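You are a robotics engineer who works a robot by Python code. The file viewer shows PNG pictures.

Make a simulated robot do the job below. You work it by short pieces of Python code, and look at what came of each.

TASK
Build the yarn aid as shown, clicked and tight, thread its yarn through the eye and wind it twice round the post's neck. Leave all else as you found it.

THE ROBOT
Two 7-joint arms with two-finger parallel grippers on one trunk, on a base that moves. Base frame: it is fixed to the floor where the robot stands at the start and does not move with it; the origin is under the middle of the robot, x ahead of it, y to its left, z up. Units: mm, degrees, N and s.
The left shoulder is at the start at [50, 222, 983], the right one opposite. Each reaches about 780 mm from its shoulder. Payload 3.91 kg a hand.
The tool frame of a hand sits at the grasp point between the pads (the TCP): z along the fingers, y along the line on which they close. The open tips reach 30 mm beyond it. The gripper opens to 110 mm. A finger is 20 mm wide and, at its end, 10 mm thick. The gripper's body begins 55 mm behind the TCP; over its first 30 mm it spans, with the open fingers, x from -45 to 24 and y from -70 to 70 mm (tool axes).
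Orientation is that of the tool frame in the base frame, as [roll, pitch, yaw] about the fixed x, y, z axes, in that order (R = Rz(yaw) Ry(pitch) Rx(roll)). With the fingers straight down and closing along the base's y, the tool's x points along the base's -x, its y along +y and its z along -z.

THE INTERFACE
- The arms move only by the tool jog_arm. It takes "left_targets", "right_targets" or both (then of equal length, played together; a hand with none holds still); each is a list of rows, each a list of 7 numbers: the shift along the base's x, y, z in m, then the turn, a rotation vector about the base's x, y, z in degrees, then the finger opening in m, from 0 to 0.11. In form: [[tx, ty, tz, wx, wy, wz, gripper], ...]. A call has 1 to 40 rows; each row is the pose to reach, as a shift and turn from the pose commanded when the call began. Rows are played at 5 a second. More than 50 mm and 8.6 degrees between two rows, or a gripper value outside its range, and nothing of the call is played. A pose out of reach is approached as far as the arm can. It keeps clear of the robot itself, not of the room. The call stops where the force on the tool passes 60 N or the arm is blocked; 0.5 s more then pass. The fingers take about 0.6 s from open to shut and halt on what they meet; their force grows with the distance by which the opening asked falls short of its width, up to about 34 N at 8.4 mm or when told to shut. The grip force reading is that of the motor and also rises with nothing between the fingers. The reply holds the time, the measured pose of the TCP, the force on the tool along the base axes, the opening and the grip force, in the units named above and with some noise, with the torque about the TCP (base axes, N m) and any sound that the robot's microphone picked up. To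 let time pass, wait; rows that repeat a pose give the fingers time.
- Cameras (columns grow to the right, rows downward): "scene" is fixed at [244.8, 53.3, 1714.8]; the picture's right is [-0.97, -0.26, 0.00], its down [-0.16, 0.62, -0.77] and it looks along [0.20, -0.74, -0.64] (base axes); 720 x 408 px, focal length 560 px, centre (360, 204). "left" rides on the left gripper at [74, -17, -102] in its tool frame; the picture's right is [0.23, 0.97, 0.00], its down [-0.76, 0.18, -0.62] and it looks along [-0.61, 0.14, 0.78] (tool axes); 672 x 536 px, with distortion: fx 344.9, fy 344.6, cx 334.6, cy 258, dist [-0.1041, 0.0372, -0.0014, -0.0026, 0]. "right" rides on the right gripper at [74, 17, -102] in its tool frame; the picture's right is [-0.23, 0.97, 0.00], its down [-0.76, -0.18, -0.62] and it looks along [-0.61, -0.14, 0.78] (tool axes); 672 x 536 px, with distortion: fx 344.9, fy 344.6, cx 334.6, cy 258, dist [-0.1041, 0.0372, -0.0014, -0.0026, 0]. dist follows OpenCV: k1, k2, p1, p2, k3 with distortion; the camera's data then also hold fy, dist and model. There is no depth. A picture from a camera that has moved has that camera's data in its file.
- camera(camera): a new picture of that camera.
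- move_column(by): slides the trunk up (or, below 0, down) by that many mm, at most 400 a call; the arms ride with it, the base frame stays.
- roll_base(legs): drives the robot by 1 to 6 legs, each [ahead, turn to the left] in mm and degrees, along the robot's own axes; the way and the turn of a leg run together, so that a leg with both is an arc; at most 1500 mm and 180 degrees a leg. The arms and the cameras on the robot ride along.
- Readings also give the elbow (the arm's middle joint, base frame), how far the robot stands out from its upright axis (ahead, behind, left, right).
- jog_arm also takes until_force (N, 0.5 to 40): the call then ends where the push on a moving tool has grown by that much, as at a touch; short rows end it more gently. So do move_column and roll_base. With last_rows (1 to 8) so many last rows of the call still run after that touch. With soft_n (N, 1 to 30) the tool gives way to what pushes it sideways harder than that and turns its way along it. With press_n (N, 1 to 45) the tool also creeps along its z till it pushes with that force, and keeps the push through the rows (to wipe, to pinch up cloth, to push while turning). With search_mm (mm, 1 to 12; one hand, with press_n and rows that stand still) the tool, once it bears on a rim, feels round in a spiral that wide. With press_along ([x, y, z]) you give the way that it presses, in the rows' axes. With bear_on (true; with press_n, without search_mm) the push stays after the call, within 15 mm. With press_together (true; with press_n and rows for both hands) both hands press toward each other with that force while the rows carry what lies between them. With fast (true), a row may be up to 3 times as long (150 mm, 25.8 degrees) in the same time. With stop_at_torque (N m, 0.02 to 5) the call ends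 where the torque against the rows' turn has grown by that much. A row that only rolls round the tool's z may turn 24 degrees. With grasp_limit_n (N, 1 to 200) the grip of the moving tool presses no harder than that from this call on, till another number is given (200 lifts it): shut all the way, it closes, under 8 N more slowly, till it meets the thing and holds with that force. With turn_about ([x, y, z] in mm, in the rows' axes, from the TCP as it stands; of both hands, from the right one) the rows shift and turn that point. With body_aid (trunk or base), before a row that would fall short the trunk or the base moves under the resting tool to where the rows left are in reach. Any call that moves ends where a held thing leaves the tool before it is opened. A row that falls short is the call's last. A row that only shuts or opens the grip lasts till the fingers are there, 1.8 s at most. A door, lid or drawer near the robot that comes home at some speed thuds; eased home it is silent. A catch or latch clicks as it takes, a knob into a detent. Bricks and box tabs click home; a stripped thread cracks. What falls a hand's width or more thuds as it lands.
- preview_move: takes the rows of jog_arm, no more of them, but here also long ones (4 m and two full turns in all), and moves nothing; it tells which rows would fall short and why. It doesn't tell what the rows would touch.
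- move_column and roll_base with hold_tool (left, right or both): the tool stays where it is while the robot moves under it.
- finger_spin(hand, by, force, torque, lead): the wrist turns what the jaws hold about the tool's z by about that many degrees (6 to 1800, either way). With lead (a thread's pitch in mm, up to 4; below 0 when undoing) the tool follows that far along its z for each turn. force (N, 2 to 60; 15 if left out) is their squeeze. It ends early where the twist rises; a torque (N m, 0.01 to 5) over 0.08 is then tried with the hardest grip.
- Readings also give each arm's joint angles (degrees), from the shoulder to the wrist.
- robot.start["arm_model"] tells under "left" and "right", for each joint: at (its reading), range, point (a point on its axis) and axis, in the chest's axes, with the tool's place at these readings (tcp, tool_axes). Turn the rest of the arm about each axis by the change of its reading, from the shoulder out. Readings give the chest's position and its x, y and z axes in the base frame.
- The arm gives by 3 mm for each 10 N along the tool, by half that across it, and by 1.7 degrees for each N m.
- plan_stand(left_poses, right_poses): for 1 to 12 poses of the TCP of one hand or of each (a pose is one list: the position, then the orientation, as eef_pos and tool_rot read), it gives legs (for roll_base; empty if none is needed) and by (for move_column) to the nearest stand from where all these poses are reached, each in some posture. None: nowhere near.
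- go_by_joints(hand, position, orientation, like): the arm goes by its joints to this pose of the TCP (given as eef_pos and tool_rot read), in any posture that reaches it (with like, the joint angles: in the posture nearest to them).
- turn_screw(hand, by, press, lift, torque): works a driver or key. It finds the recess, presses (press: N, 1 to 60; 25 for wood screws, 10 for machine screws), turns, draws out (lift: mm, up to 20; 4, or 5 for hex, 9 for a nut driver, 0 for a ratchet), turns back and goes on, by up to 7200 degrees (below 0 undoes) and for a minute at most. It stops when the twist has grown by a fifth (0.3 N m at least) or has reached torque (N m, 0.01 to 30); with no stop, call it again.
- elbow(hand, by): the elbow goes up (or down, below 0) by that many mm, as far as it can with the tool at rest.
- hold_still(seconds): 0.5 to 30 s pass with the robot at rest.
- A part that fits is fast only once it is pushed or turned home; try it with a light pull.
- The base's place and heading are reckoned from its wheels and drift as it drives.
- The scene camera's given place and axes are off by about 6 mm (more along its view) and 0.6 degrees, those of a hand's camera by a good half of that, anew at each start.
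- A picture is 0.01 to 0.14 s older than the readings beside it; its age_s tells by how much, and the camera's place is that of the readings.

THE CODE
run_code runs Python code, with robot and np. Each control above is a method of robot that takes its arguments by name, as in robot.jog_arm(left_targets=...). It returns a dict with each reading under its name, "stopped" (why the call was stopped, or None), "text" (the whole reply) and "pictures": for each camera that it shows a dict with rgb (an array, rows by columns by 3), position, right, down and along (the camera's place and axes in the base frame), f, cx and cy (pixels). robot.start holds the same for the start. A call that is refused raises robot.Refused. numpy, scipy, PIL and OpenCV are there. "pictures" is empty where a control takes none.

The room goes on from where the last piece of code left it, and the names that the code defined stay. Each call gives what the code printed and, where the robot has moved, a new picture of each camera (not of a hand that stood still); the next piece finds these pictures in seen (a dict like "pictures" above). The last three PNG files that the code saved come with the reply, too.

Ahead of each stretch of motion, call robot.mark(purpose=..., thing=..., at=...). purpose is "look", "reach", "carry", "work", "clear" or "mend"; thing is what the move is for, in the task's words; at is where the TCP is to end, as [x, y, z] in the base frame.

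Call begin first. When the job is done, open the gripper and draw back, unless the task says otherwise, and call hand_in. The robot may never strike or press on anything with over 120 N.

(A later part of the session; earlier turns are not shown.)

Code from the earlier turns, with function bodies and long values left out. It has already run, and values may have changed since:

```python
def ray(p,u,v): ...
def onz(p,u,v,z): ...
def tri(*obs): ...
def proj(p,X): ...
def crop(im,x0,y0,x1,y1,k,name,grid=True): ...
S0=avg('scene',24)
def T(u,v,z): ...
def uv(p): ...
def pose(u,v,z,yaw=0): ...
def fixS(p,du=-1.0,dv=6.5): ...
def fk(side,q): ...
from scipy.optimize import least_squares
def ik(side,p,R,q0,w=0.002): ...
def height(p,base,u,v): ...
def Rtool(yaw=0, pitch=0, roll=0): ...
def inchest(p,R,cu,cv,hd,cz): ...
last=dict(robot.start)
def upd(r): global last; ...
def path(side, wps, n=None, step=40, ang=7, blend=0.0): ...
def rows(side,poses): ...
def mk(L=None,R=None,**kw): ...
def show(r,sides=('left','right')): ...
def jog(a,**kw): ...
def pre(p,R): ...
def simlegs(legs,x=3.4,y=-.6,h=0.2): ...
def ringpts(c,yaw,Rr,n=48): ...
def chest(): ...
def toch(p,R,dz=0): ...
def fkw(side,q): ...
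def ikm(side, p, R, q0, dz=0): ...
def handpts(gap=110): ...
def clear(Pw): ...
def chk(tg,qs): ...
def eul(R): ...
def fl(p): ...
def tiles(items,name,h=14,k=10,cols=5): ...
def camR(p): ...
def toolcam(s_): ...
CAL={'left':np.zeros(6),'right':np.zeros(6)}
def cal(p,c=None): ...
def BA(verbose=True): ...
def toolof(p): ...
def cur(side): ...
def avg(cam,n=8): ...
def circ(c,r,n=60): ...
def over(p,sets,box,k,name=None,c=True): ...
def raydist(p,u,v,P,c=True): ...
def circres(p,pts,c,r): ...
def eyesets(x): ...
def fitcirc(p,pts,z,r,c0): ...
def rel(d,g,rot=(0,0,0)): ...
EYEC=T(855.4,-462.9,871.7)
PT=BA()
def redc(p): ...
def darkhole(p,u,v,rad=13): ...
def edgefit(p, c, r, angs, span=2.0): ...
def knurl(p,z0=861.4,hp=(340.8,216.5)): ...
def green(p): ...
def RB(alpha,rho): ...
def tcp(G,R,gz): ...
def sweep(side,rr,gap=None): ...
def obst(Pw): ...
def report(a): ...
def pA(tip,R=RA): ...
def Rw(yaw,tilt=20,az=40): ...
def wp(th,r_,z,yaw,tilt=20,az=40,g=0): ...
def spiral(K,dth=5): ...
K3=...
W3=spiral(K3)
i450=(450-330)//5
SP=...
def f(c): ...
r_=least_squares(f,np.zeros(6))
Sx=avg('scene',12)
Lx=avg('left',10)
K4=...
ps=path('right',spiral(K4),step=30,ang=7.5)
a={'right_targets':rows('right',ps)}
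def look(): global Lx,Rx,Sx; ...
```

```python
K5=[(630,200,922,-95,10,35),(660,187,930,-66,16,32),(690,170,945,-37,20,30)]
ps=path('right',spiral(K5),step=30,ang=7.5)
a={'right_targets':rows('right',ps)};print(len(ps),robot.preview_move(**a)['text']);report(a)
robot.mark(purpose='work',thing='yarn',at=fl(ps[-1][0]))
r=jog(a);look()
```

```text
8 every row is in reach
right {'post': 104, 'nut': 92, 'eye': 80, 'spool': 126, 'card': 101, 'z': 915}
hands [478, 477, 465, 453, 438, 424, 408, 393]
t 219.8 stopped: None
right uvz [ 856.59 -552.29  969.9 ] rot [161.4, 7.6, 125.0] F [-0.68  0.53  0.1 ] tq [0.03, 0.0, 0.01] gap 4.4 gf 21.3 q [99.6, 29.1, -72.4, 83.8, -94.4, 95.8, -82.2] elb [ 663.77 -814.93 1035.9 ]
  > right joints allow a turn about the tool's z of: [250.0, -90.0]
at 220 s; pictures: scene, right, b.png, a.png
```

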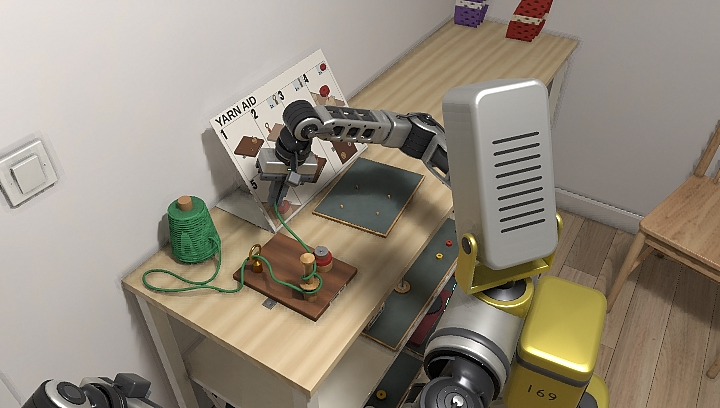

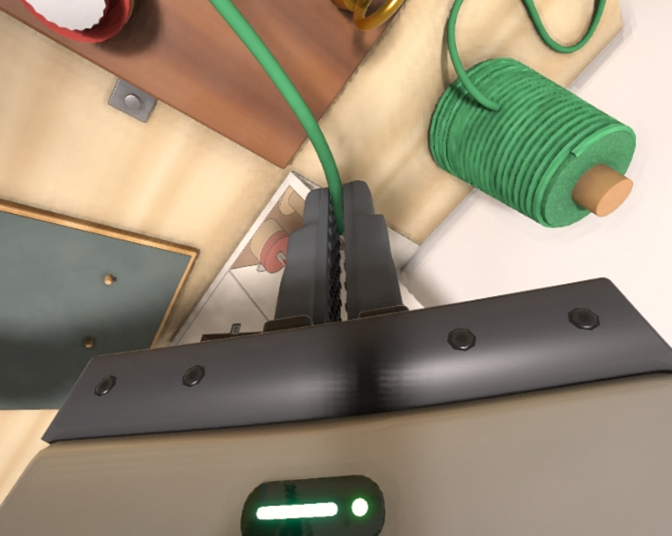

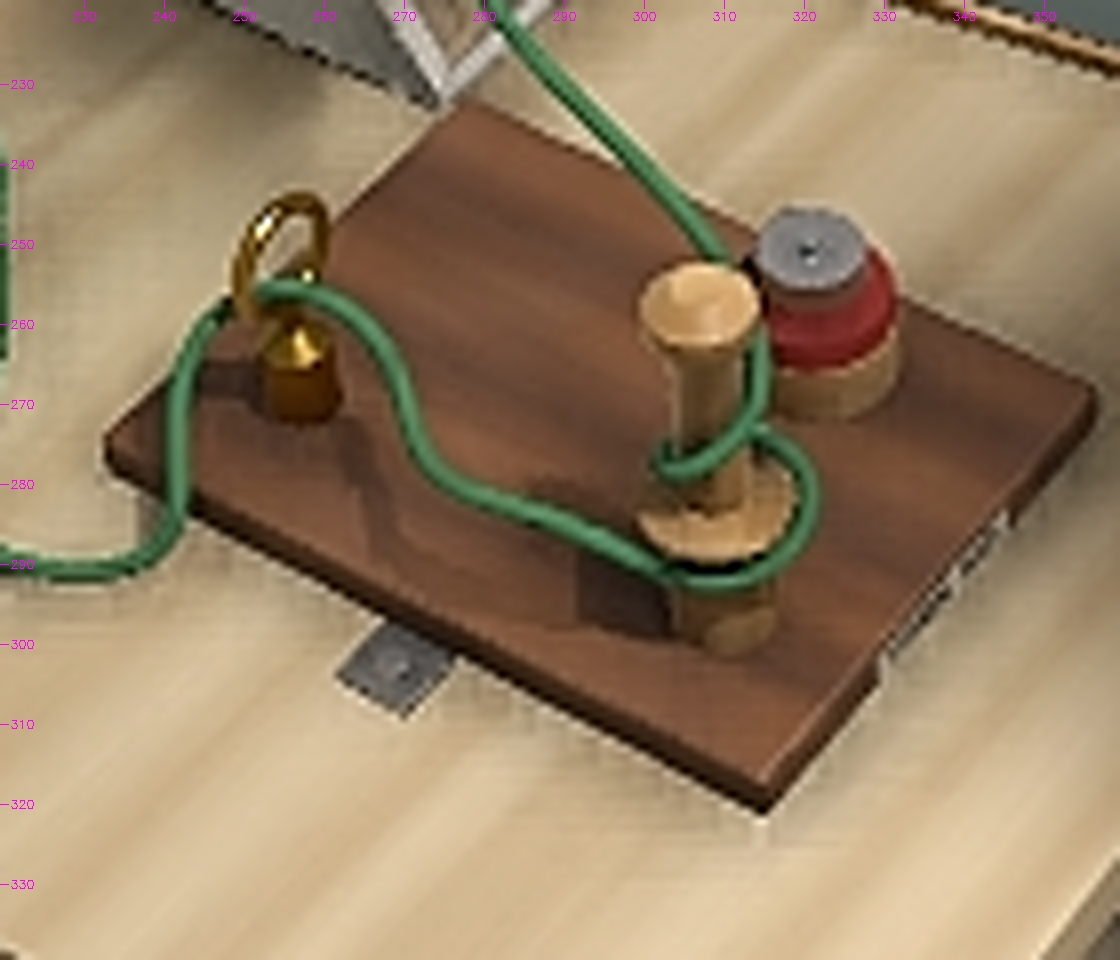

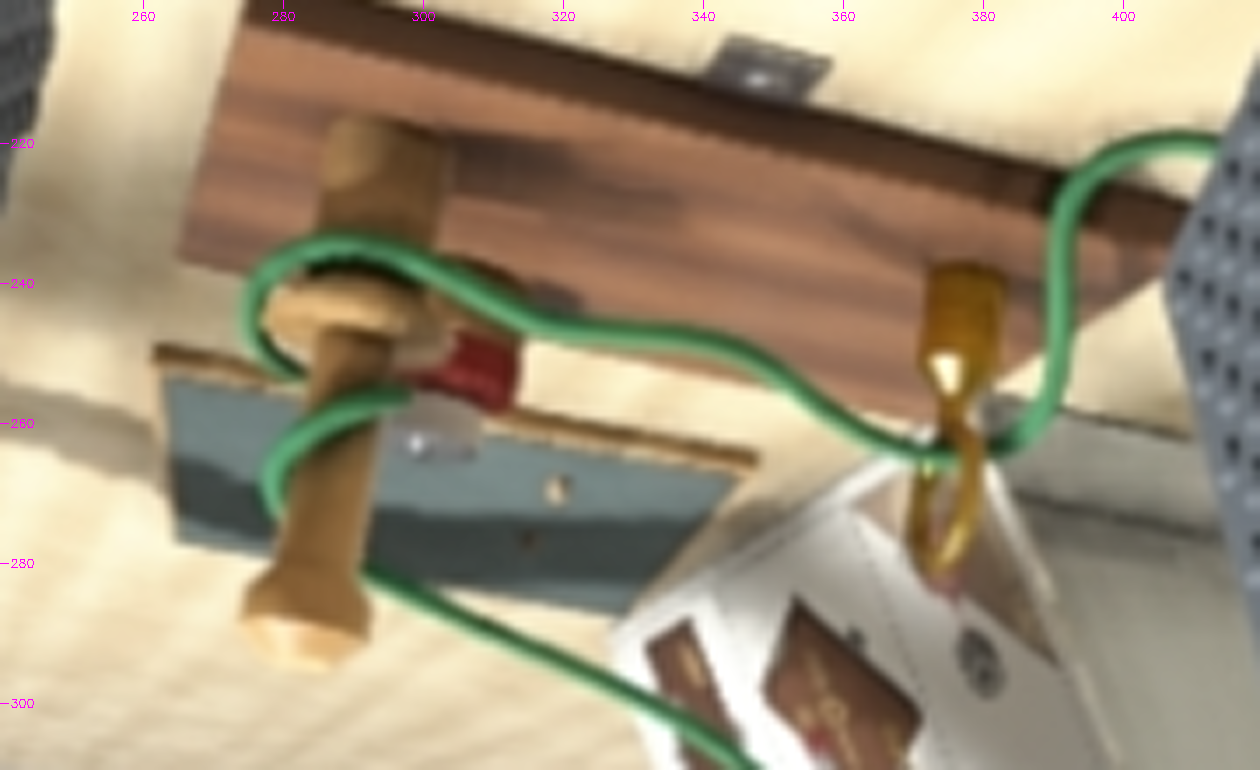

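```python
K6=[(690,170,945,-37,20,30),(720,172,930,-8,22,32),(750,168,915,20,22,42),(780,160,902,42,20,50),(820,150,896,62,14,55),(860,139,894,76,8,55)]
ps=path('right',spiral(K6),step=28,ang=7.5)
a={'right_targets':rows('right',ps)};print(len(ps),robot.preview_move(**a)['text']);report(a)
robot.mark(purpose='work',thing='yarn',at=fl(ps[-1][0]))
r=jog(a);look()
```

```text
18 every row is in reach
right {'post': 33, 'nut': 121, 'eye': 35, 'spool': 81, 'card': 99, 'z': 886}
hands [379, 366, 353, 333, 310, 288, 267, 244, 215, 190, 173, 164, 157, 157, 167, 188, 214, 240]
t 223.9 stopped: None
right uvz [ 605.77 -376.48  915.7 ] rot [-177.2, 7.5, -120.5] F [ 0.18 -0.26  0.1 ] tq [-0.01, 0.0, 0.01] gap 4.4 gf 21.5 q [100.2, 0.6, -75.0, 103.3, -83.0, 97.5, -145.6] elb [ 677.38 -663.85 1040.1 ]
  > right joints allow a turn about the tool's z of: [350.0, -20.0]
at 224 s; pictures: scene, right, b.png, a.png
```

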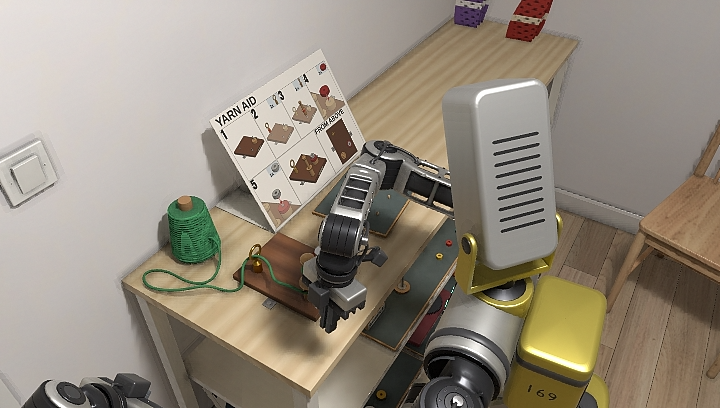

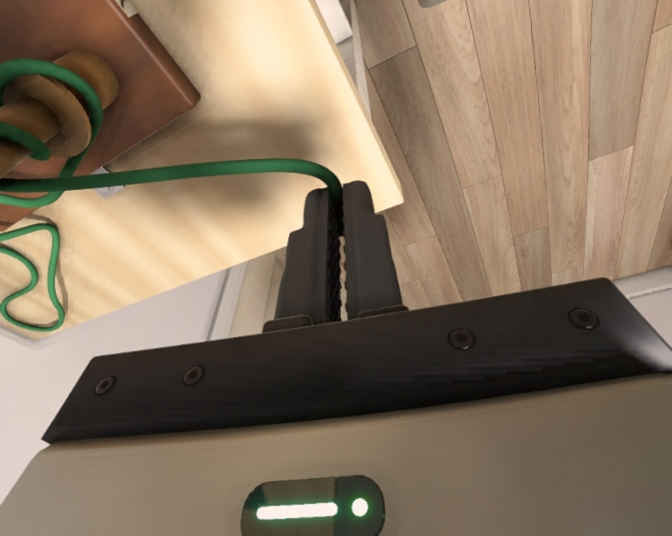

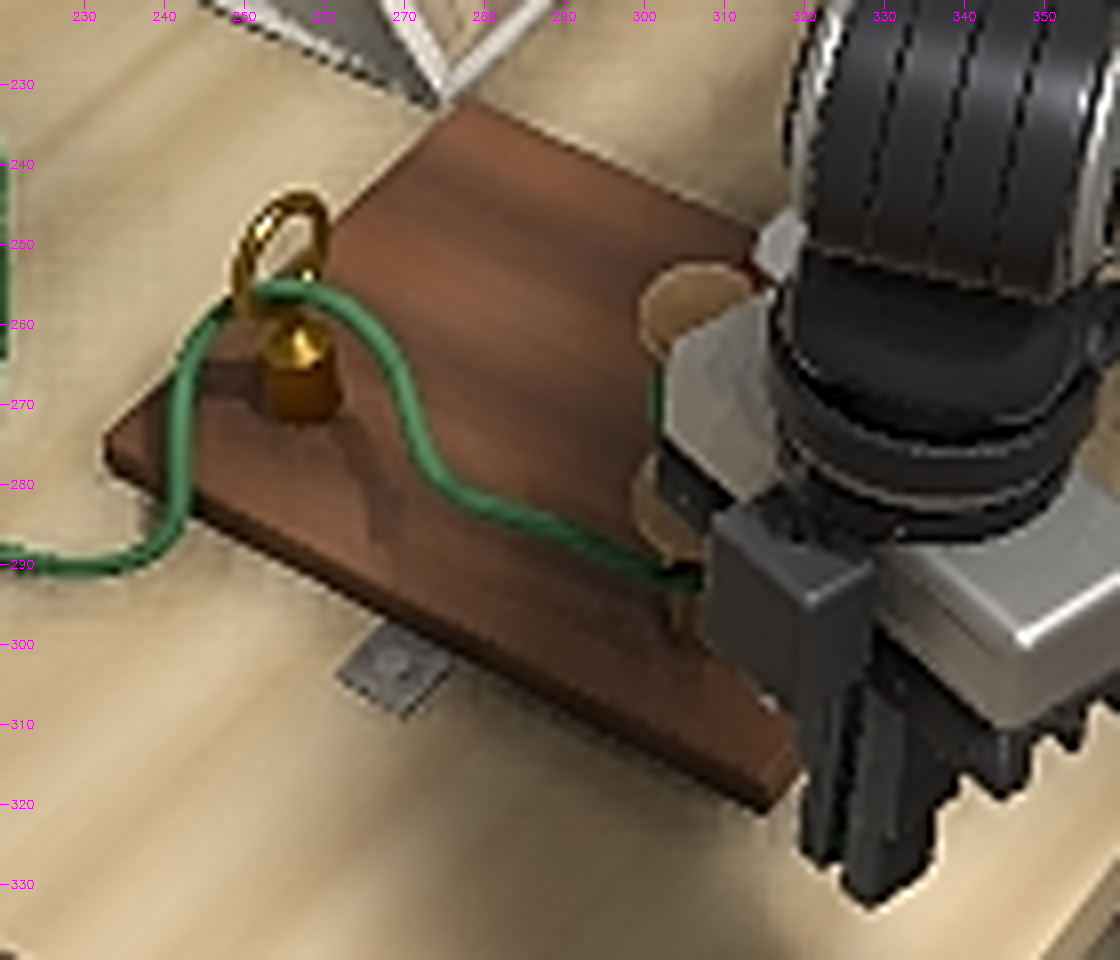

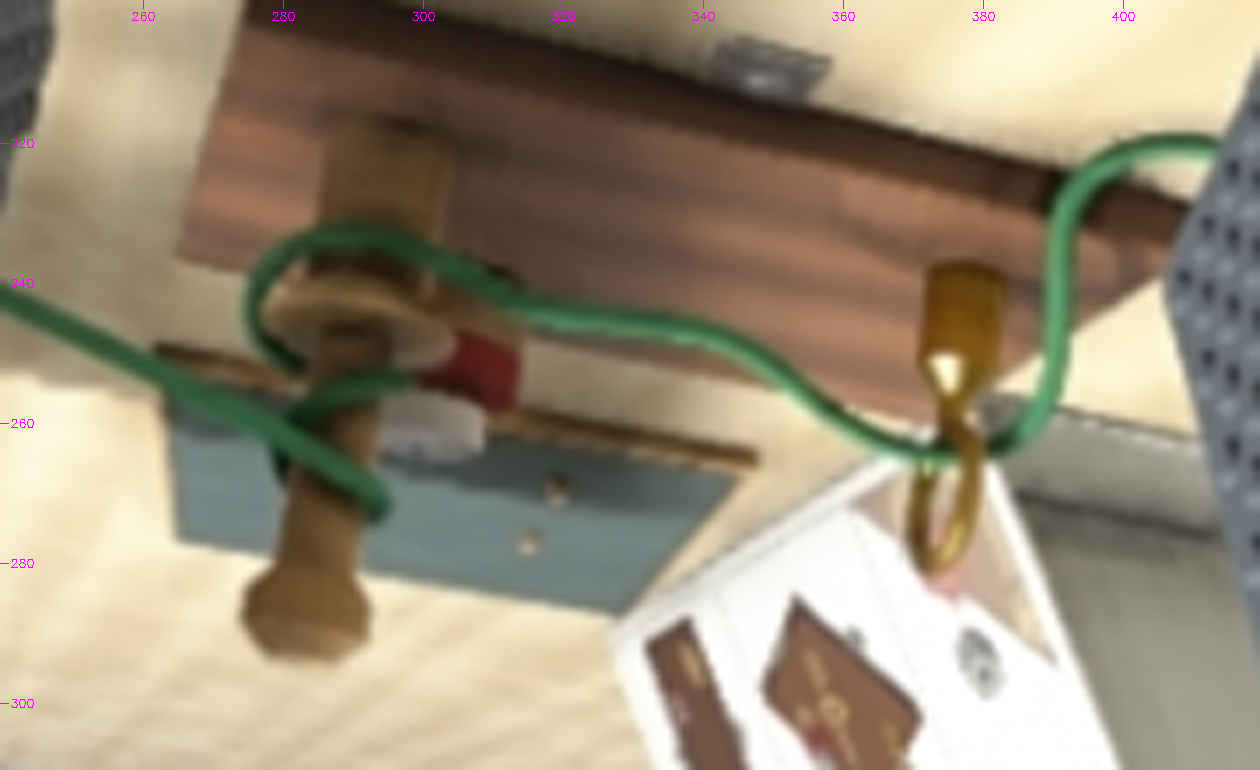

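```python
def dens(P,n=12):
    P=np.array(P,float);s=np.r_[0,np.cumsum(np.linalg.norm(np.diff(P,axis=0),axis=1))];t=np.linspace(0,s[-1],len(P)*n)
    from scipy.interpolate import CubicSpline
    return CubicSpline(s,P)(t)
def recon(pa_,A,pb_,Bc):
    Bd=dens(Bc);ca,cb=cal(pa_),cal(pb_);RB_=[ray(cb,*b) for b in Bd];out=[]
    for a_ in A:
        o,d=ray(ca,*a_);ds=[abs((o2-o)@np.cross(d,d2))/np.linalg.norm(np.cross(d,d2)) for o2,d2 in RB_];i=int(np.argmin(ds))
        X,e=tri((ca,*a_),(cb,*Bd[i]));out.append(X);print(a_,uv(X).round(1),round(ds[i],1))
    return np.array(out)
Sc=[(252,256),(256,256),(262,257.8),(267,263),(270,271),(273,278),(279,282),(287,284.7),(294,288),(301,291.3),(307,292.5)]
Lc=[(372,264),(364,262),(355,256),(347,250),(339,247),(327,245.5),(316,244),(306,238.5),(297,234.5),(291,233.3)]
C=recon(Lx,Lc,Sx,Sc)
crop(Rx,0,20,200,260,5,'a.png')
```

```text
(372, 264) [ 851.1 -465.5  859.1] 0.1
(364, 262) [ 837.4 -466.5  858.4] 0.1
(355, 256) [ 818.6 -459.2  854.1] 0.1
(347, 250) [ 800.2 -444.9  852.1] 0.0
(339, 247) [ 784.6 -436.9  852.9] 0.5
(327, 245.5) [ 765.8 -434.9  855.7] 0.4
(316, 244) [ 749.3 -437.2  856.3] 0.1
(306, 238.5) [ 733.7 -441.7  849.7] 0.1
(297, 234.5) [ 719.9 -446.   845. ] 0.0
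(291, 233.3) [ 711.4 -449.6  844.3] 0.9
at 224 s; pictures: a.png
```

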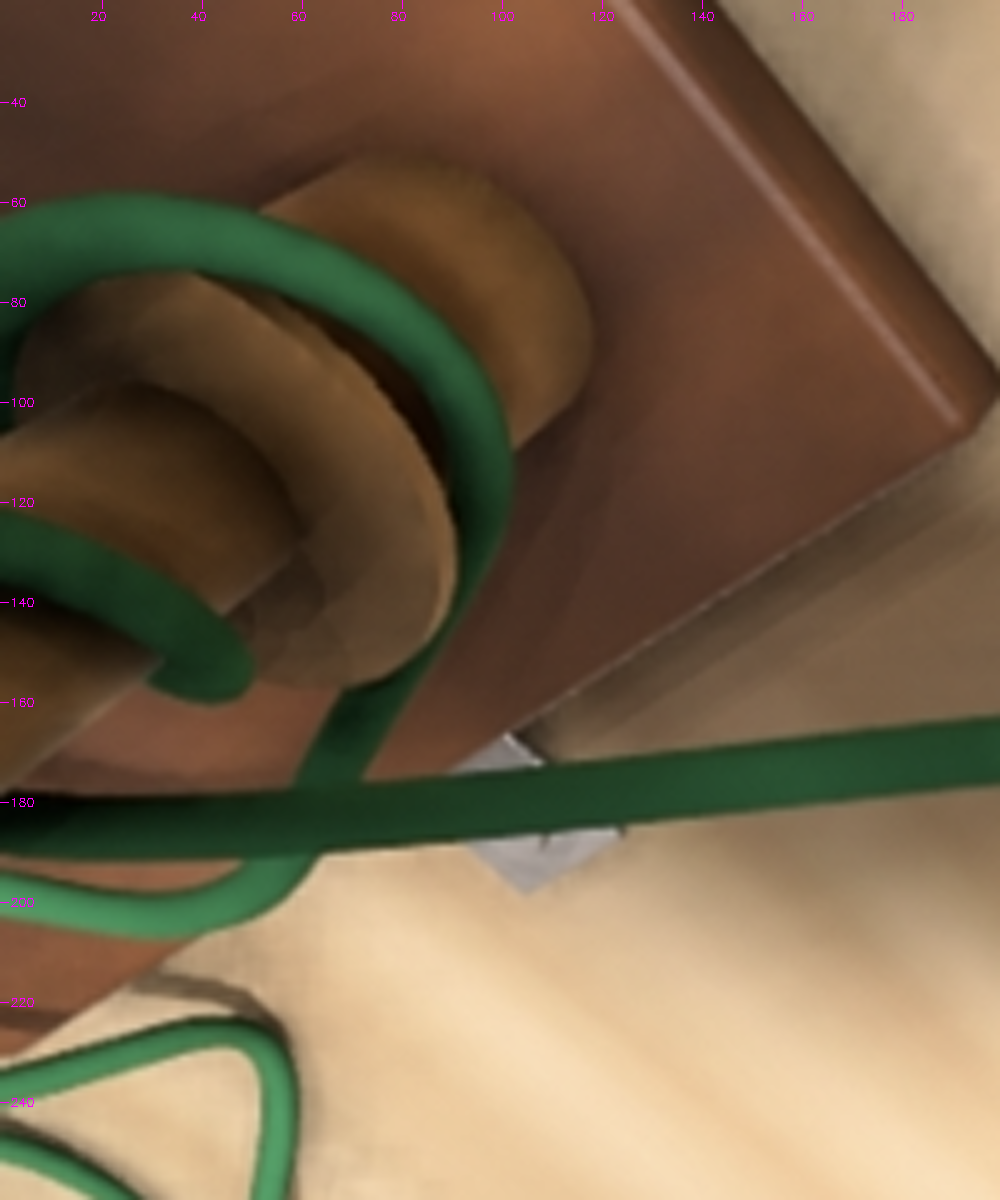

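```python
K7=[(860,139,894,76,8,55),(880,132,892,85,14,55),(905,123,890,92,20,55)]
RA2=Rtool(0,0,-22);G0=T(770,-435.2,855.3)
def pG(G,R=RA2,gz=21): return G-R[:,2]*gz
Lw=[(T(760,-240,985),Rtool(-40,15,-12),45),(pG(G0,RA2,75)+T(12,20,0),RA2,30),(pG(G0,RA2,58),RA2,28)]
a=mk(L=Lw,R=spiral(K7),step=36,ang=7.5,blend=.8)
print(len(a['left_targets']),robot.preview_move(**a)['text']);report(a)
from scipy.spatial.distance import cdist
pB,RB_,_=spiral(K7)[-1];HB=pB+handpts(5)@RB_.T
ql=np.array(last['left_joint angles']);ql[6]=40
for G in [G0,T(754,-414,856),T(754,-414,886),T(808,-452,878)]:
    H=pG(G)+handpts(20)@RA2.T;q,e,m_=ikm('left',pG(G),RA2,ql);print(uv(G),obst(H),round(cdist(H,HB).min()),q.round(),uv(fkw('left',q)[2][3]).round(),uv(fkw('left',q)[2][5]).round())
print('right wrist',uv(pB-190*RB_[:,2]))
```

```text
13 every row is in reach
left {'post': 33, 'nut': 89, 'eye': 73, 'spool': 173, 'card': 204, 'z': 872}
right {'post': 61, 'nut': 138, 'eye': 212, 'spool': 320, 'card': 316, 'z': 879}
hands [224, 207, 191, 175, 161, 153, 144, 128, 115, 108, 94, 69, 44]
[ 770.  -435.2  855.3] {'post': 20, 'nut': 68, 'eye': 66, 'spool': 166, 'card': 184, 'z': 839} 40 [ 95.  27. -84.  89. 106. -80.  57.] [ 598. -129. 1007.] [ 770. -356. 1051.]
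[ 754. -414.  856.] {'post': 16, 'nut': 88, 'eye': 83, 'spool': 182, 'card': 209, 'z': 840} 47 [ 94.  32. -83.  95. 106. -80.  57.] [ 584. -106. 1006.] [ 754. -335. 1052.]
[ 754. -414.  886.] {'post': 24, 'nut': 96, 'eye': 89, 'spool': 188, 'card': 220, 'z': 870} 43 [ 98.  31. -82.  93. 109. -83.  58.] [ 584. -109. 1021.] [ 754. -335. 1082.]
[ 808. -452.  878.] {'post': 54, 'nut': 74, 'eye': 34, 'spool': 130, 'card': 157, 'z': 862} 65 [ 97.  19. -84.  75. 108. -83.  51.] [ 614. -166. 1022.] [ 808. -373. 1074.]
right wrist [ 550.79 -533.28 1091.09]
at 224 s; pictures: scene
```

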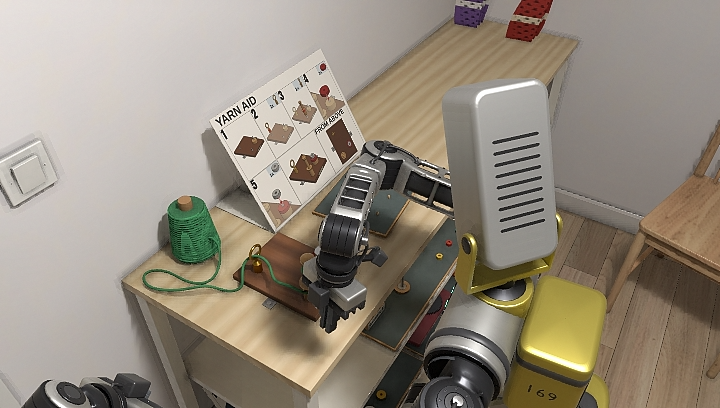

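```python
robot.mark(purpose='mend',thing='yarn',at=fl(pG(G0)))
r=jog(a)
Sx=avg('scene',4);Lx=avg('left',5);Rx=avg('right',4)
over(Lx,[C,circ(T(715.3,-462.6,862),21),[G0]],(120,0,520,320),3,'a.png')
```

```text
t 227.1 stopped: None
left uvz [ 768.74 -414.92  908.2 ] rot [-158.2, 0.1, 163.1] F [-0.61 -0.39 -0.3 ] tq [0.03, -0.04, 0.0] gap 27.7 gf 0.0 q [105.8, 27.9, -92.9, 88.4, 116.4, -77.2, 53.5] elb [ 587.67 -121.74 1056.4 ]
right uvz [ 588.74 -478.87  914.  ] rot [-167.6, 15.7, -103.1] F [ 0.65 -0.43  1.2 ] tq [0.01, -0.02, 0.0] gap 4.4 gf 21.6 q [96.2, 23.0, -68.6, 133.3, -87.0, 94.1, -154.7] elb [ 672.99 -780.08 1021.3 ]
  > left joints allow a turn about the tool's z of: [230.0, -140.0]
  > right joints allow a turn about the tool's z of: [330.0, -10.0]
at 227 s; pictures: scene, right, left, a.png
```

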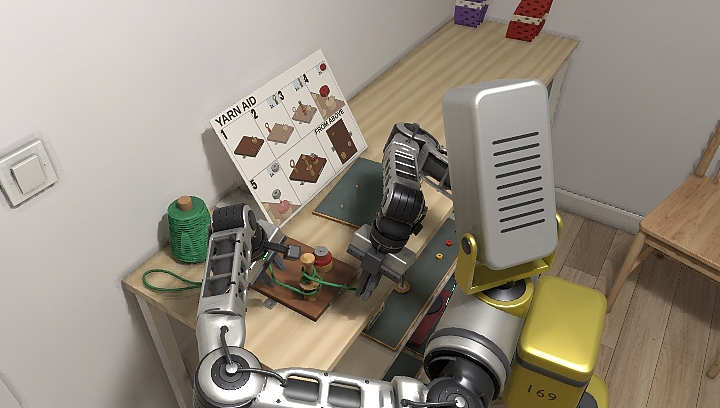

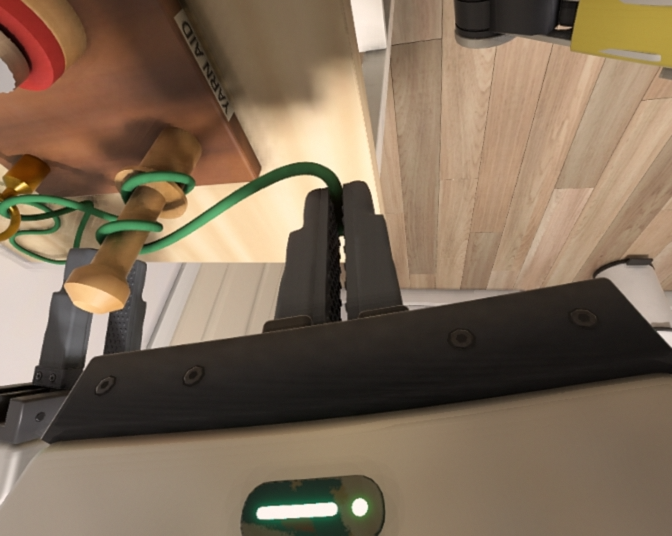

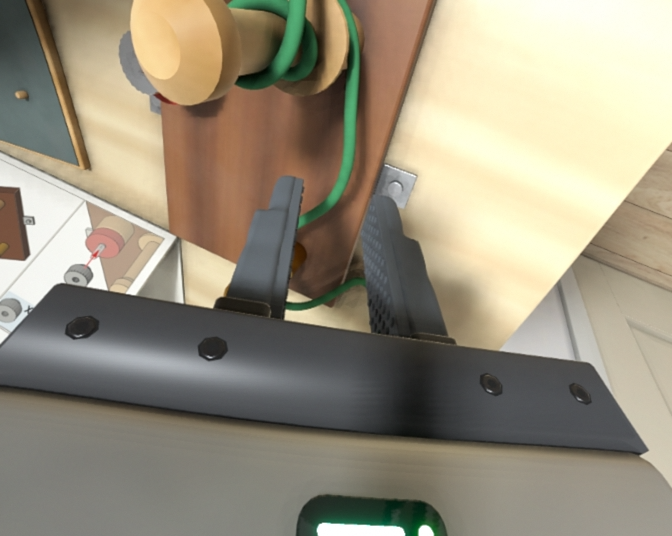

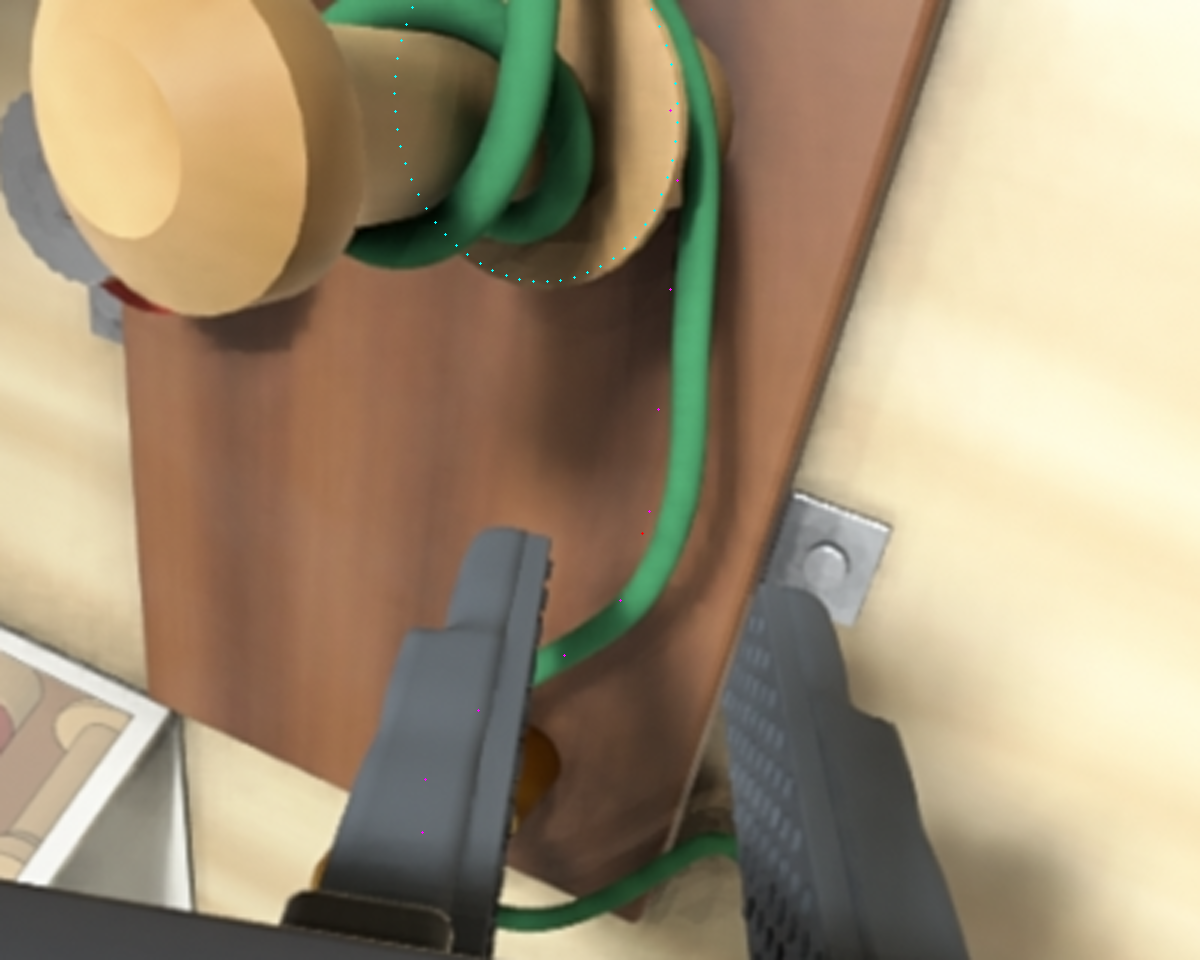

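```python
crop(Sx,255,245,345,310,12,'b.png');crop(Rx,0,130,240,320,5,'a.png')
Lc=[(352,40),(353,70),(351,100),(350,130),(348,160),(342,185),(332,201),(315,215)]
for z in(848,852,856): print(z,[uv(onz(cal(Lx),*q_,z))[:2].round(1).tolist() for q_ in Lc])
```

```text
848 [[711.4, -443.9], [722.5, -440.5], [734.7, -438.1], [747.7, -435.1], [762.0, -432.2], [775.9, -431.9], [786.8, -434.9], [799.2, -442.4]]
852 [[711.1, -442.6], [721.8, -439.3], [733.7, -436.9], [746.4, -434.0], [760.4, -431.2], [773.9, -430.9], [784.5, -433.8], [796.6, -441.1]]
856 [[710.7, -441.3], [721.2, -438.0], [732.8, -435.8], [745.2, -432.9], [758.7, -430.2], [771.9, -429.9], [782.3, -432.8], [794.0, -439.9]]
at 227 s; pictures: b.png, a.png
```

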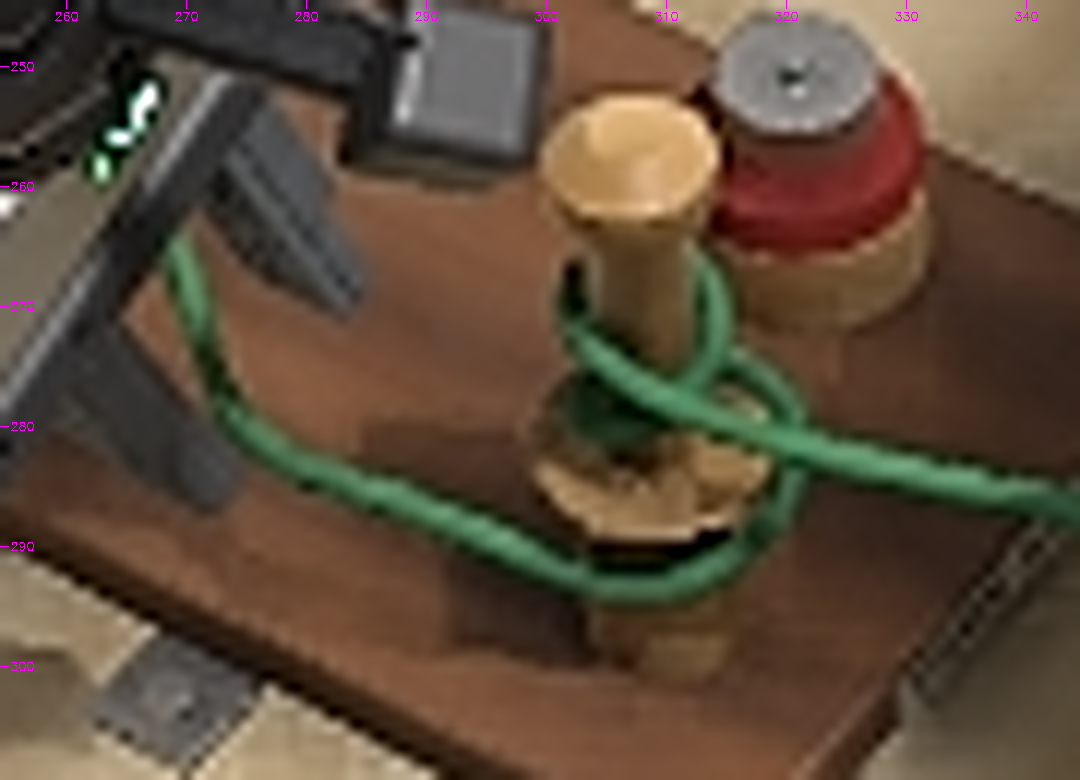

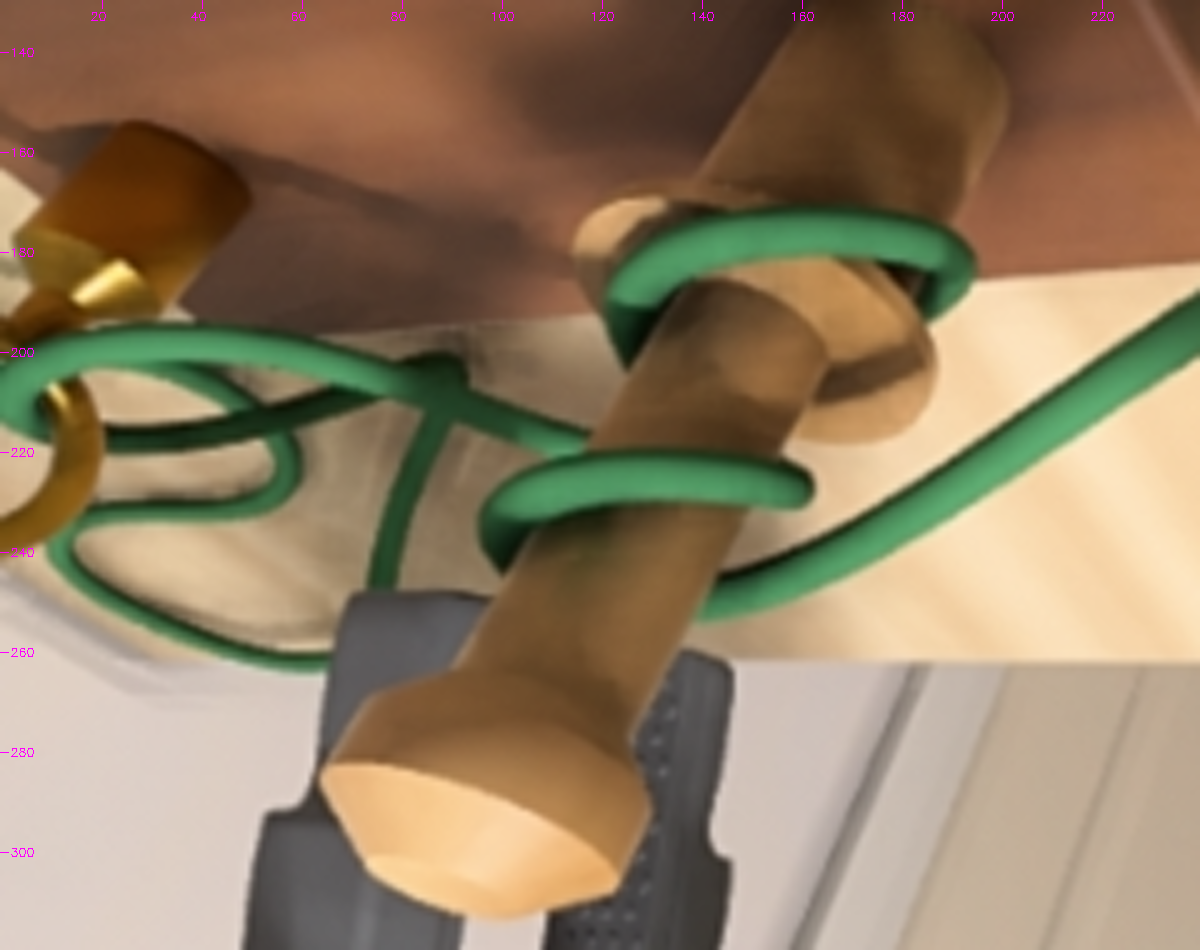

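```python
Rc=[(20,199),(35,198),(50,199.5),(65,203),(80,207.5),(95,212),(105,215),(116,218)]
C1=recon(Lx,Lc[3:],Rx,Rc)
Sc=[(268,264),(270.5,270),(273,277.5),(279,282.5),(287,285.5),(294,289),(301,292.3),(307,293.5),(313,292.3)]
C2=recon(Lx,Lc,Sx,Sc)
```

```text
(350, 130) [ 751.2 -438.8  860. ] 18.6
(348, 160) [ 763.9 -434.5  854.9] 11.1
(342, 185) [ 775.  -431.7  851.7] 2.3
(332, 201) [ 785.2 -434.1  850.6] 0.2
(315, 215) [ 797.5 -441.6  850.6] 0.0
(352, 40) [ 711.5 -444.2  847.4] 0.1
(353, 70) [ 722.2 -439.7  850.1] 0.3
(351, 100) [ 733.  -436.2  855. ] 0.2
(350, 130) [ 742.8 -431.   863.2] 0.1
(348, 160) [ 754.7 -428.   865.2] 0.5
(342, 185) [ 767.5 -427.9  864.3] 0.4
(332, 201) [ 778.7 -431.   862.6] 0.5
(315, 215) [ 792.  -439.   858.7] 0.4
at 227 s; pictures: none, as the robot has not moved
```

```python
G0=T(768,-431,853);gz=19
a=mk(L=[(pG(G0,RA2,gz+14),RA2,28),(pG(G0,RA2,gz),RA2,26)],step=16);report(a)
rr=a['left_targets'];rr+=[rr[-1][:6]+[0.0]]*2
r=jog(a,grasp_limit_n=12)
def look2():
    global Sx,Lx,Rx
    Sx=avg('scene',4);Lx=avg('left',4);Rx=avg('right',4)
    crop(Sx,245,235,355,315,10,'b.png');crop(Rx,0,130,240,320,5,'a.png')
look2()
```

```text
left {'post': 18, 'nut': 68, 'eye': 65, 'spool': 167, 'card': 185, 'z': 834}
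hands [37, 37, 41]
t 230.3 stopped: None
left uvz [ 765.74 -423.34  871.6 ] rot [-157.7, -0.1, 163.1] F [-0.1  -0.03  0.2 ] tq [0.02, 0.02, 0.02] gap 4.7 gf 13.7 q [101.8, 27.8, -94.1, 90.9, 113.1, -72.8, 54.7] elb [ 593.27 -122.66 1037.4 ]
  > left joints allow a turn about the tool's z of: [230.0, -140.0]
at 230 s; pictures: scene, left, b.png, a.png
```

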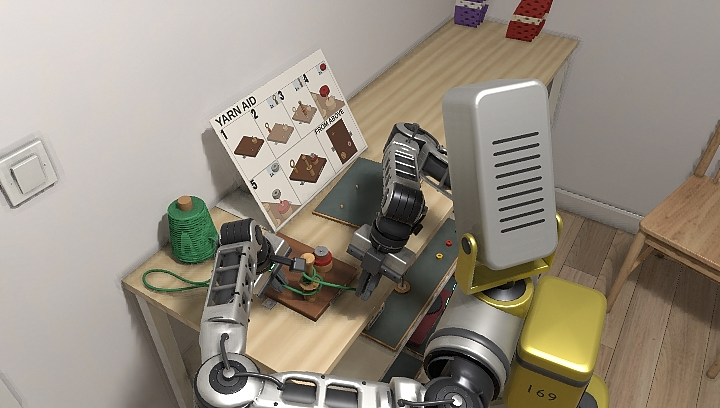

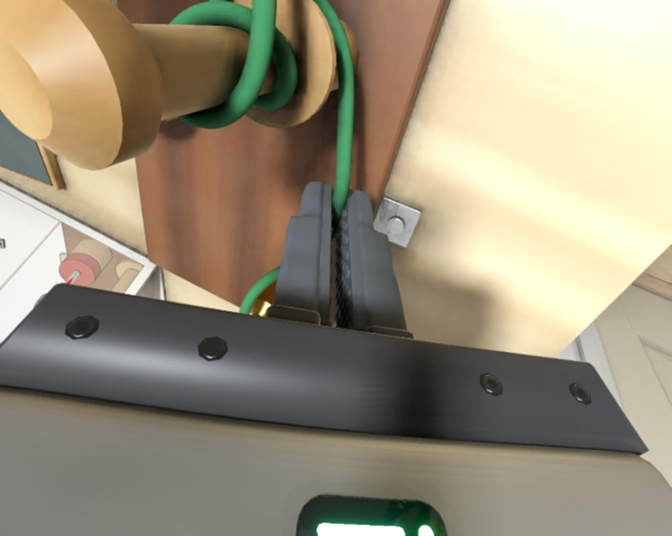

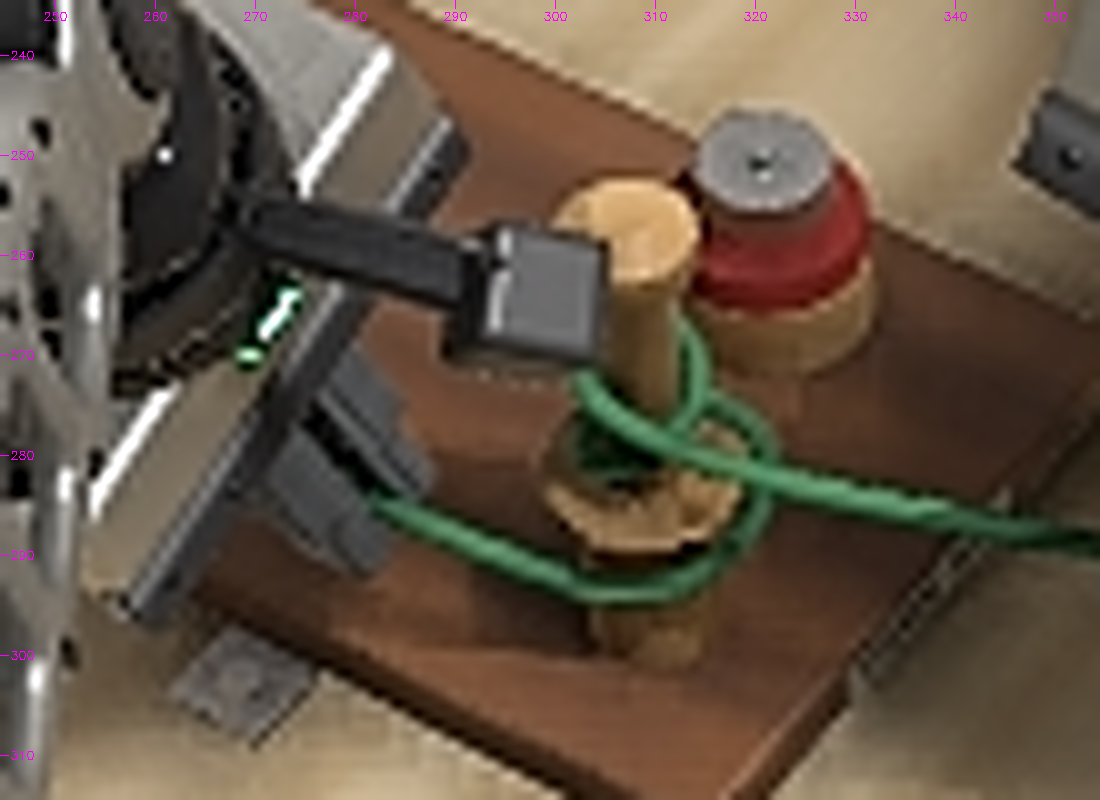

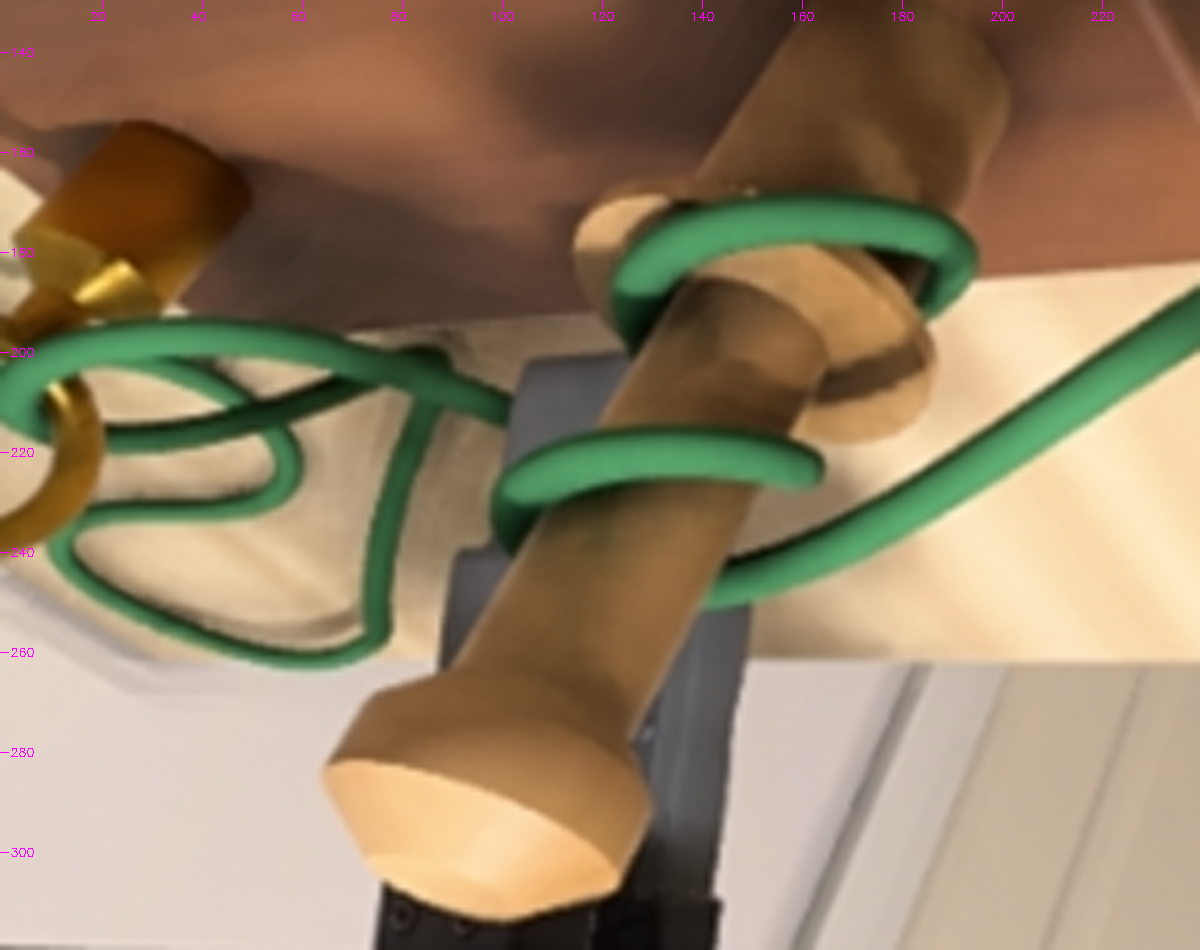

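```python
p0,R0_=cur('left')
robot.mark(purpose='mend',thing='yarn',at=fl(p0+T(-10,16,32)))
a=mk(L=[(p0+T(-12,18,3),None,0),(p0+T(-13,20,18),None,0),(p0+T(-10,16,32),None,0)],step=10,blend=.5);report(a)
r=jog(a);look2()
```

```text
left {'post': 15, 'nut': 87, 'eye': 72, 'spool': 173, 'card': 201, 'z': 840}
hands [42, 45, 46, 44, 42, 40]
t 232.0 stopped: None
left uvz [ 757.14 -407.66  903.3 ] rot [-157.7, -0.2, 163.2] F [-1.2 -1.2 -1.6] tq [0.0, 0.06, 0.03] gap 4.7 gf 13.4 q [105.9, 30.8, -93.3, 92.3, 116.8, -76.0, 54.3] elb [ 582.03 -111.01 1052.2 ]
  > left joints allow a turn about the tool's z of: [230.0, -140.0]
at 232 s; pictures: scene, left, b.png, a.png
```

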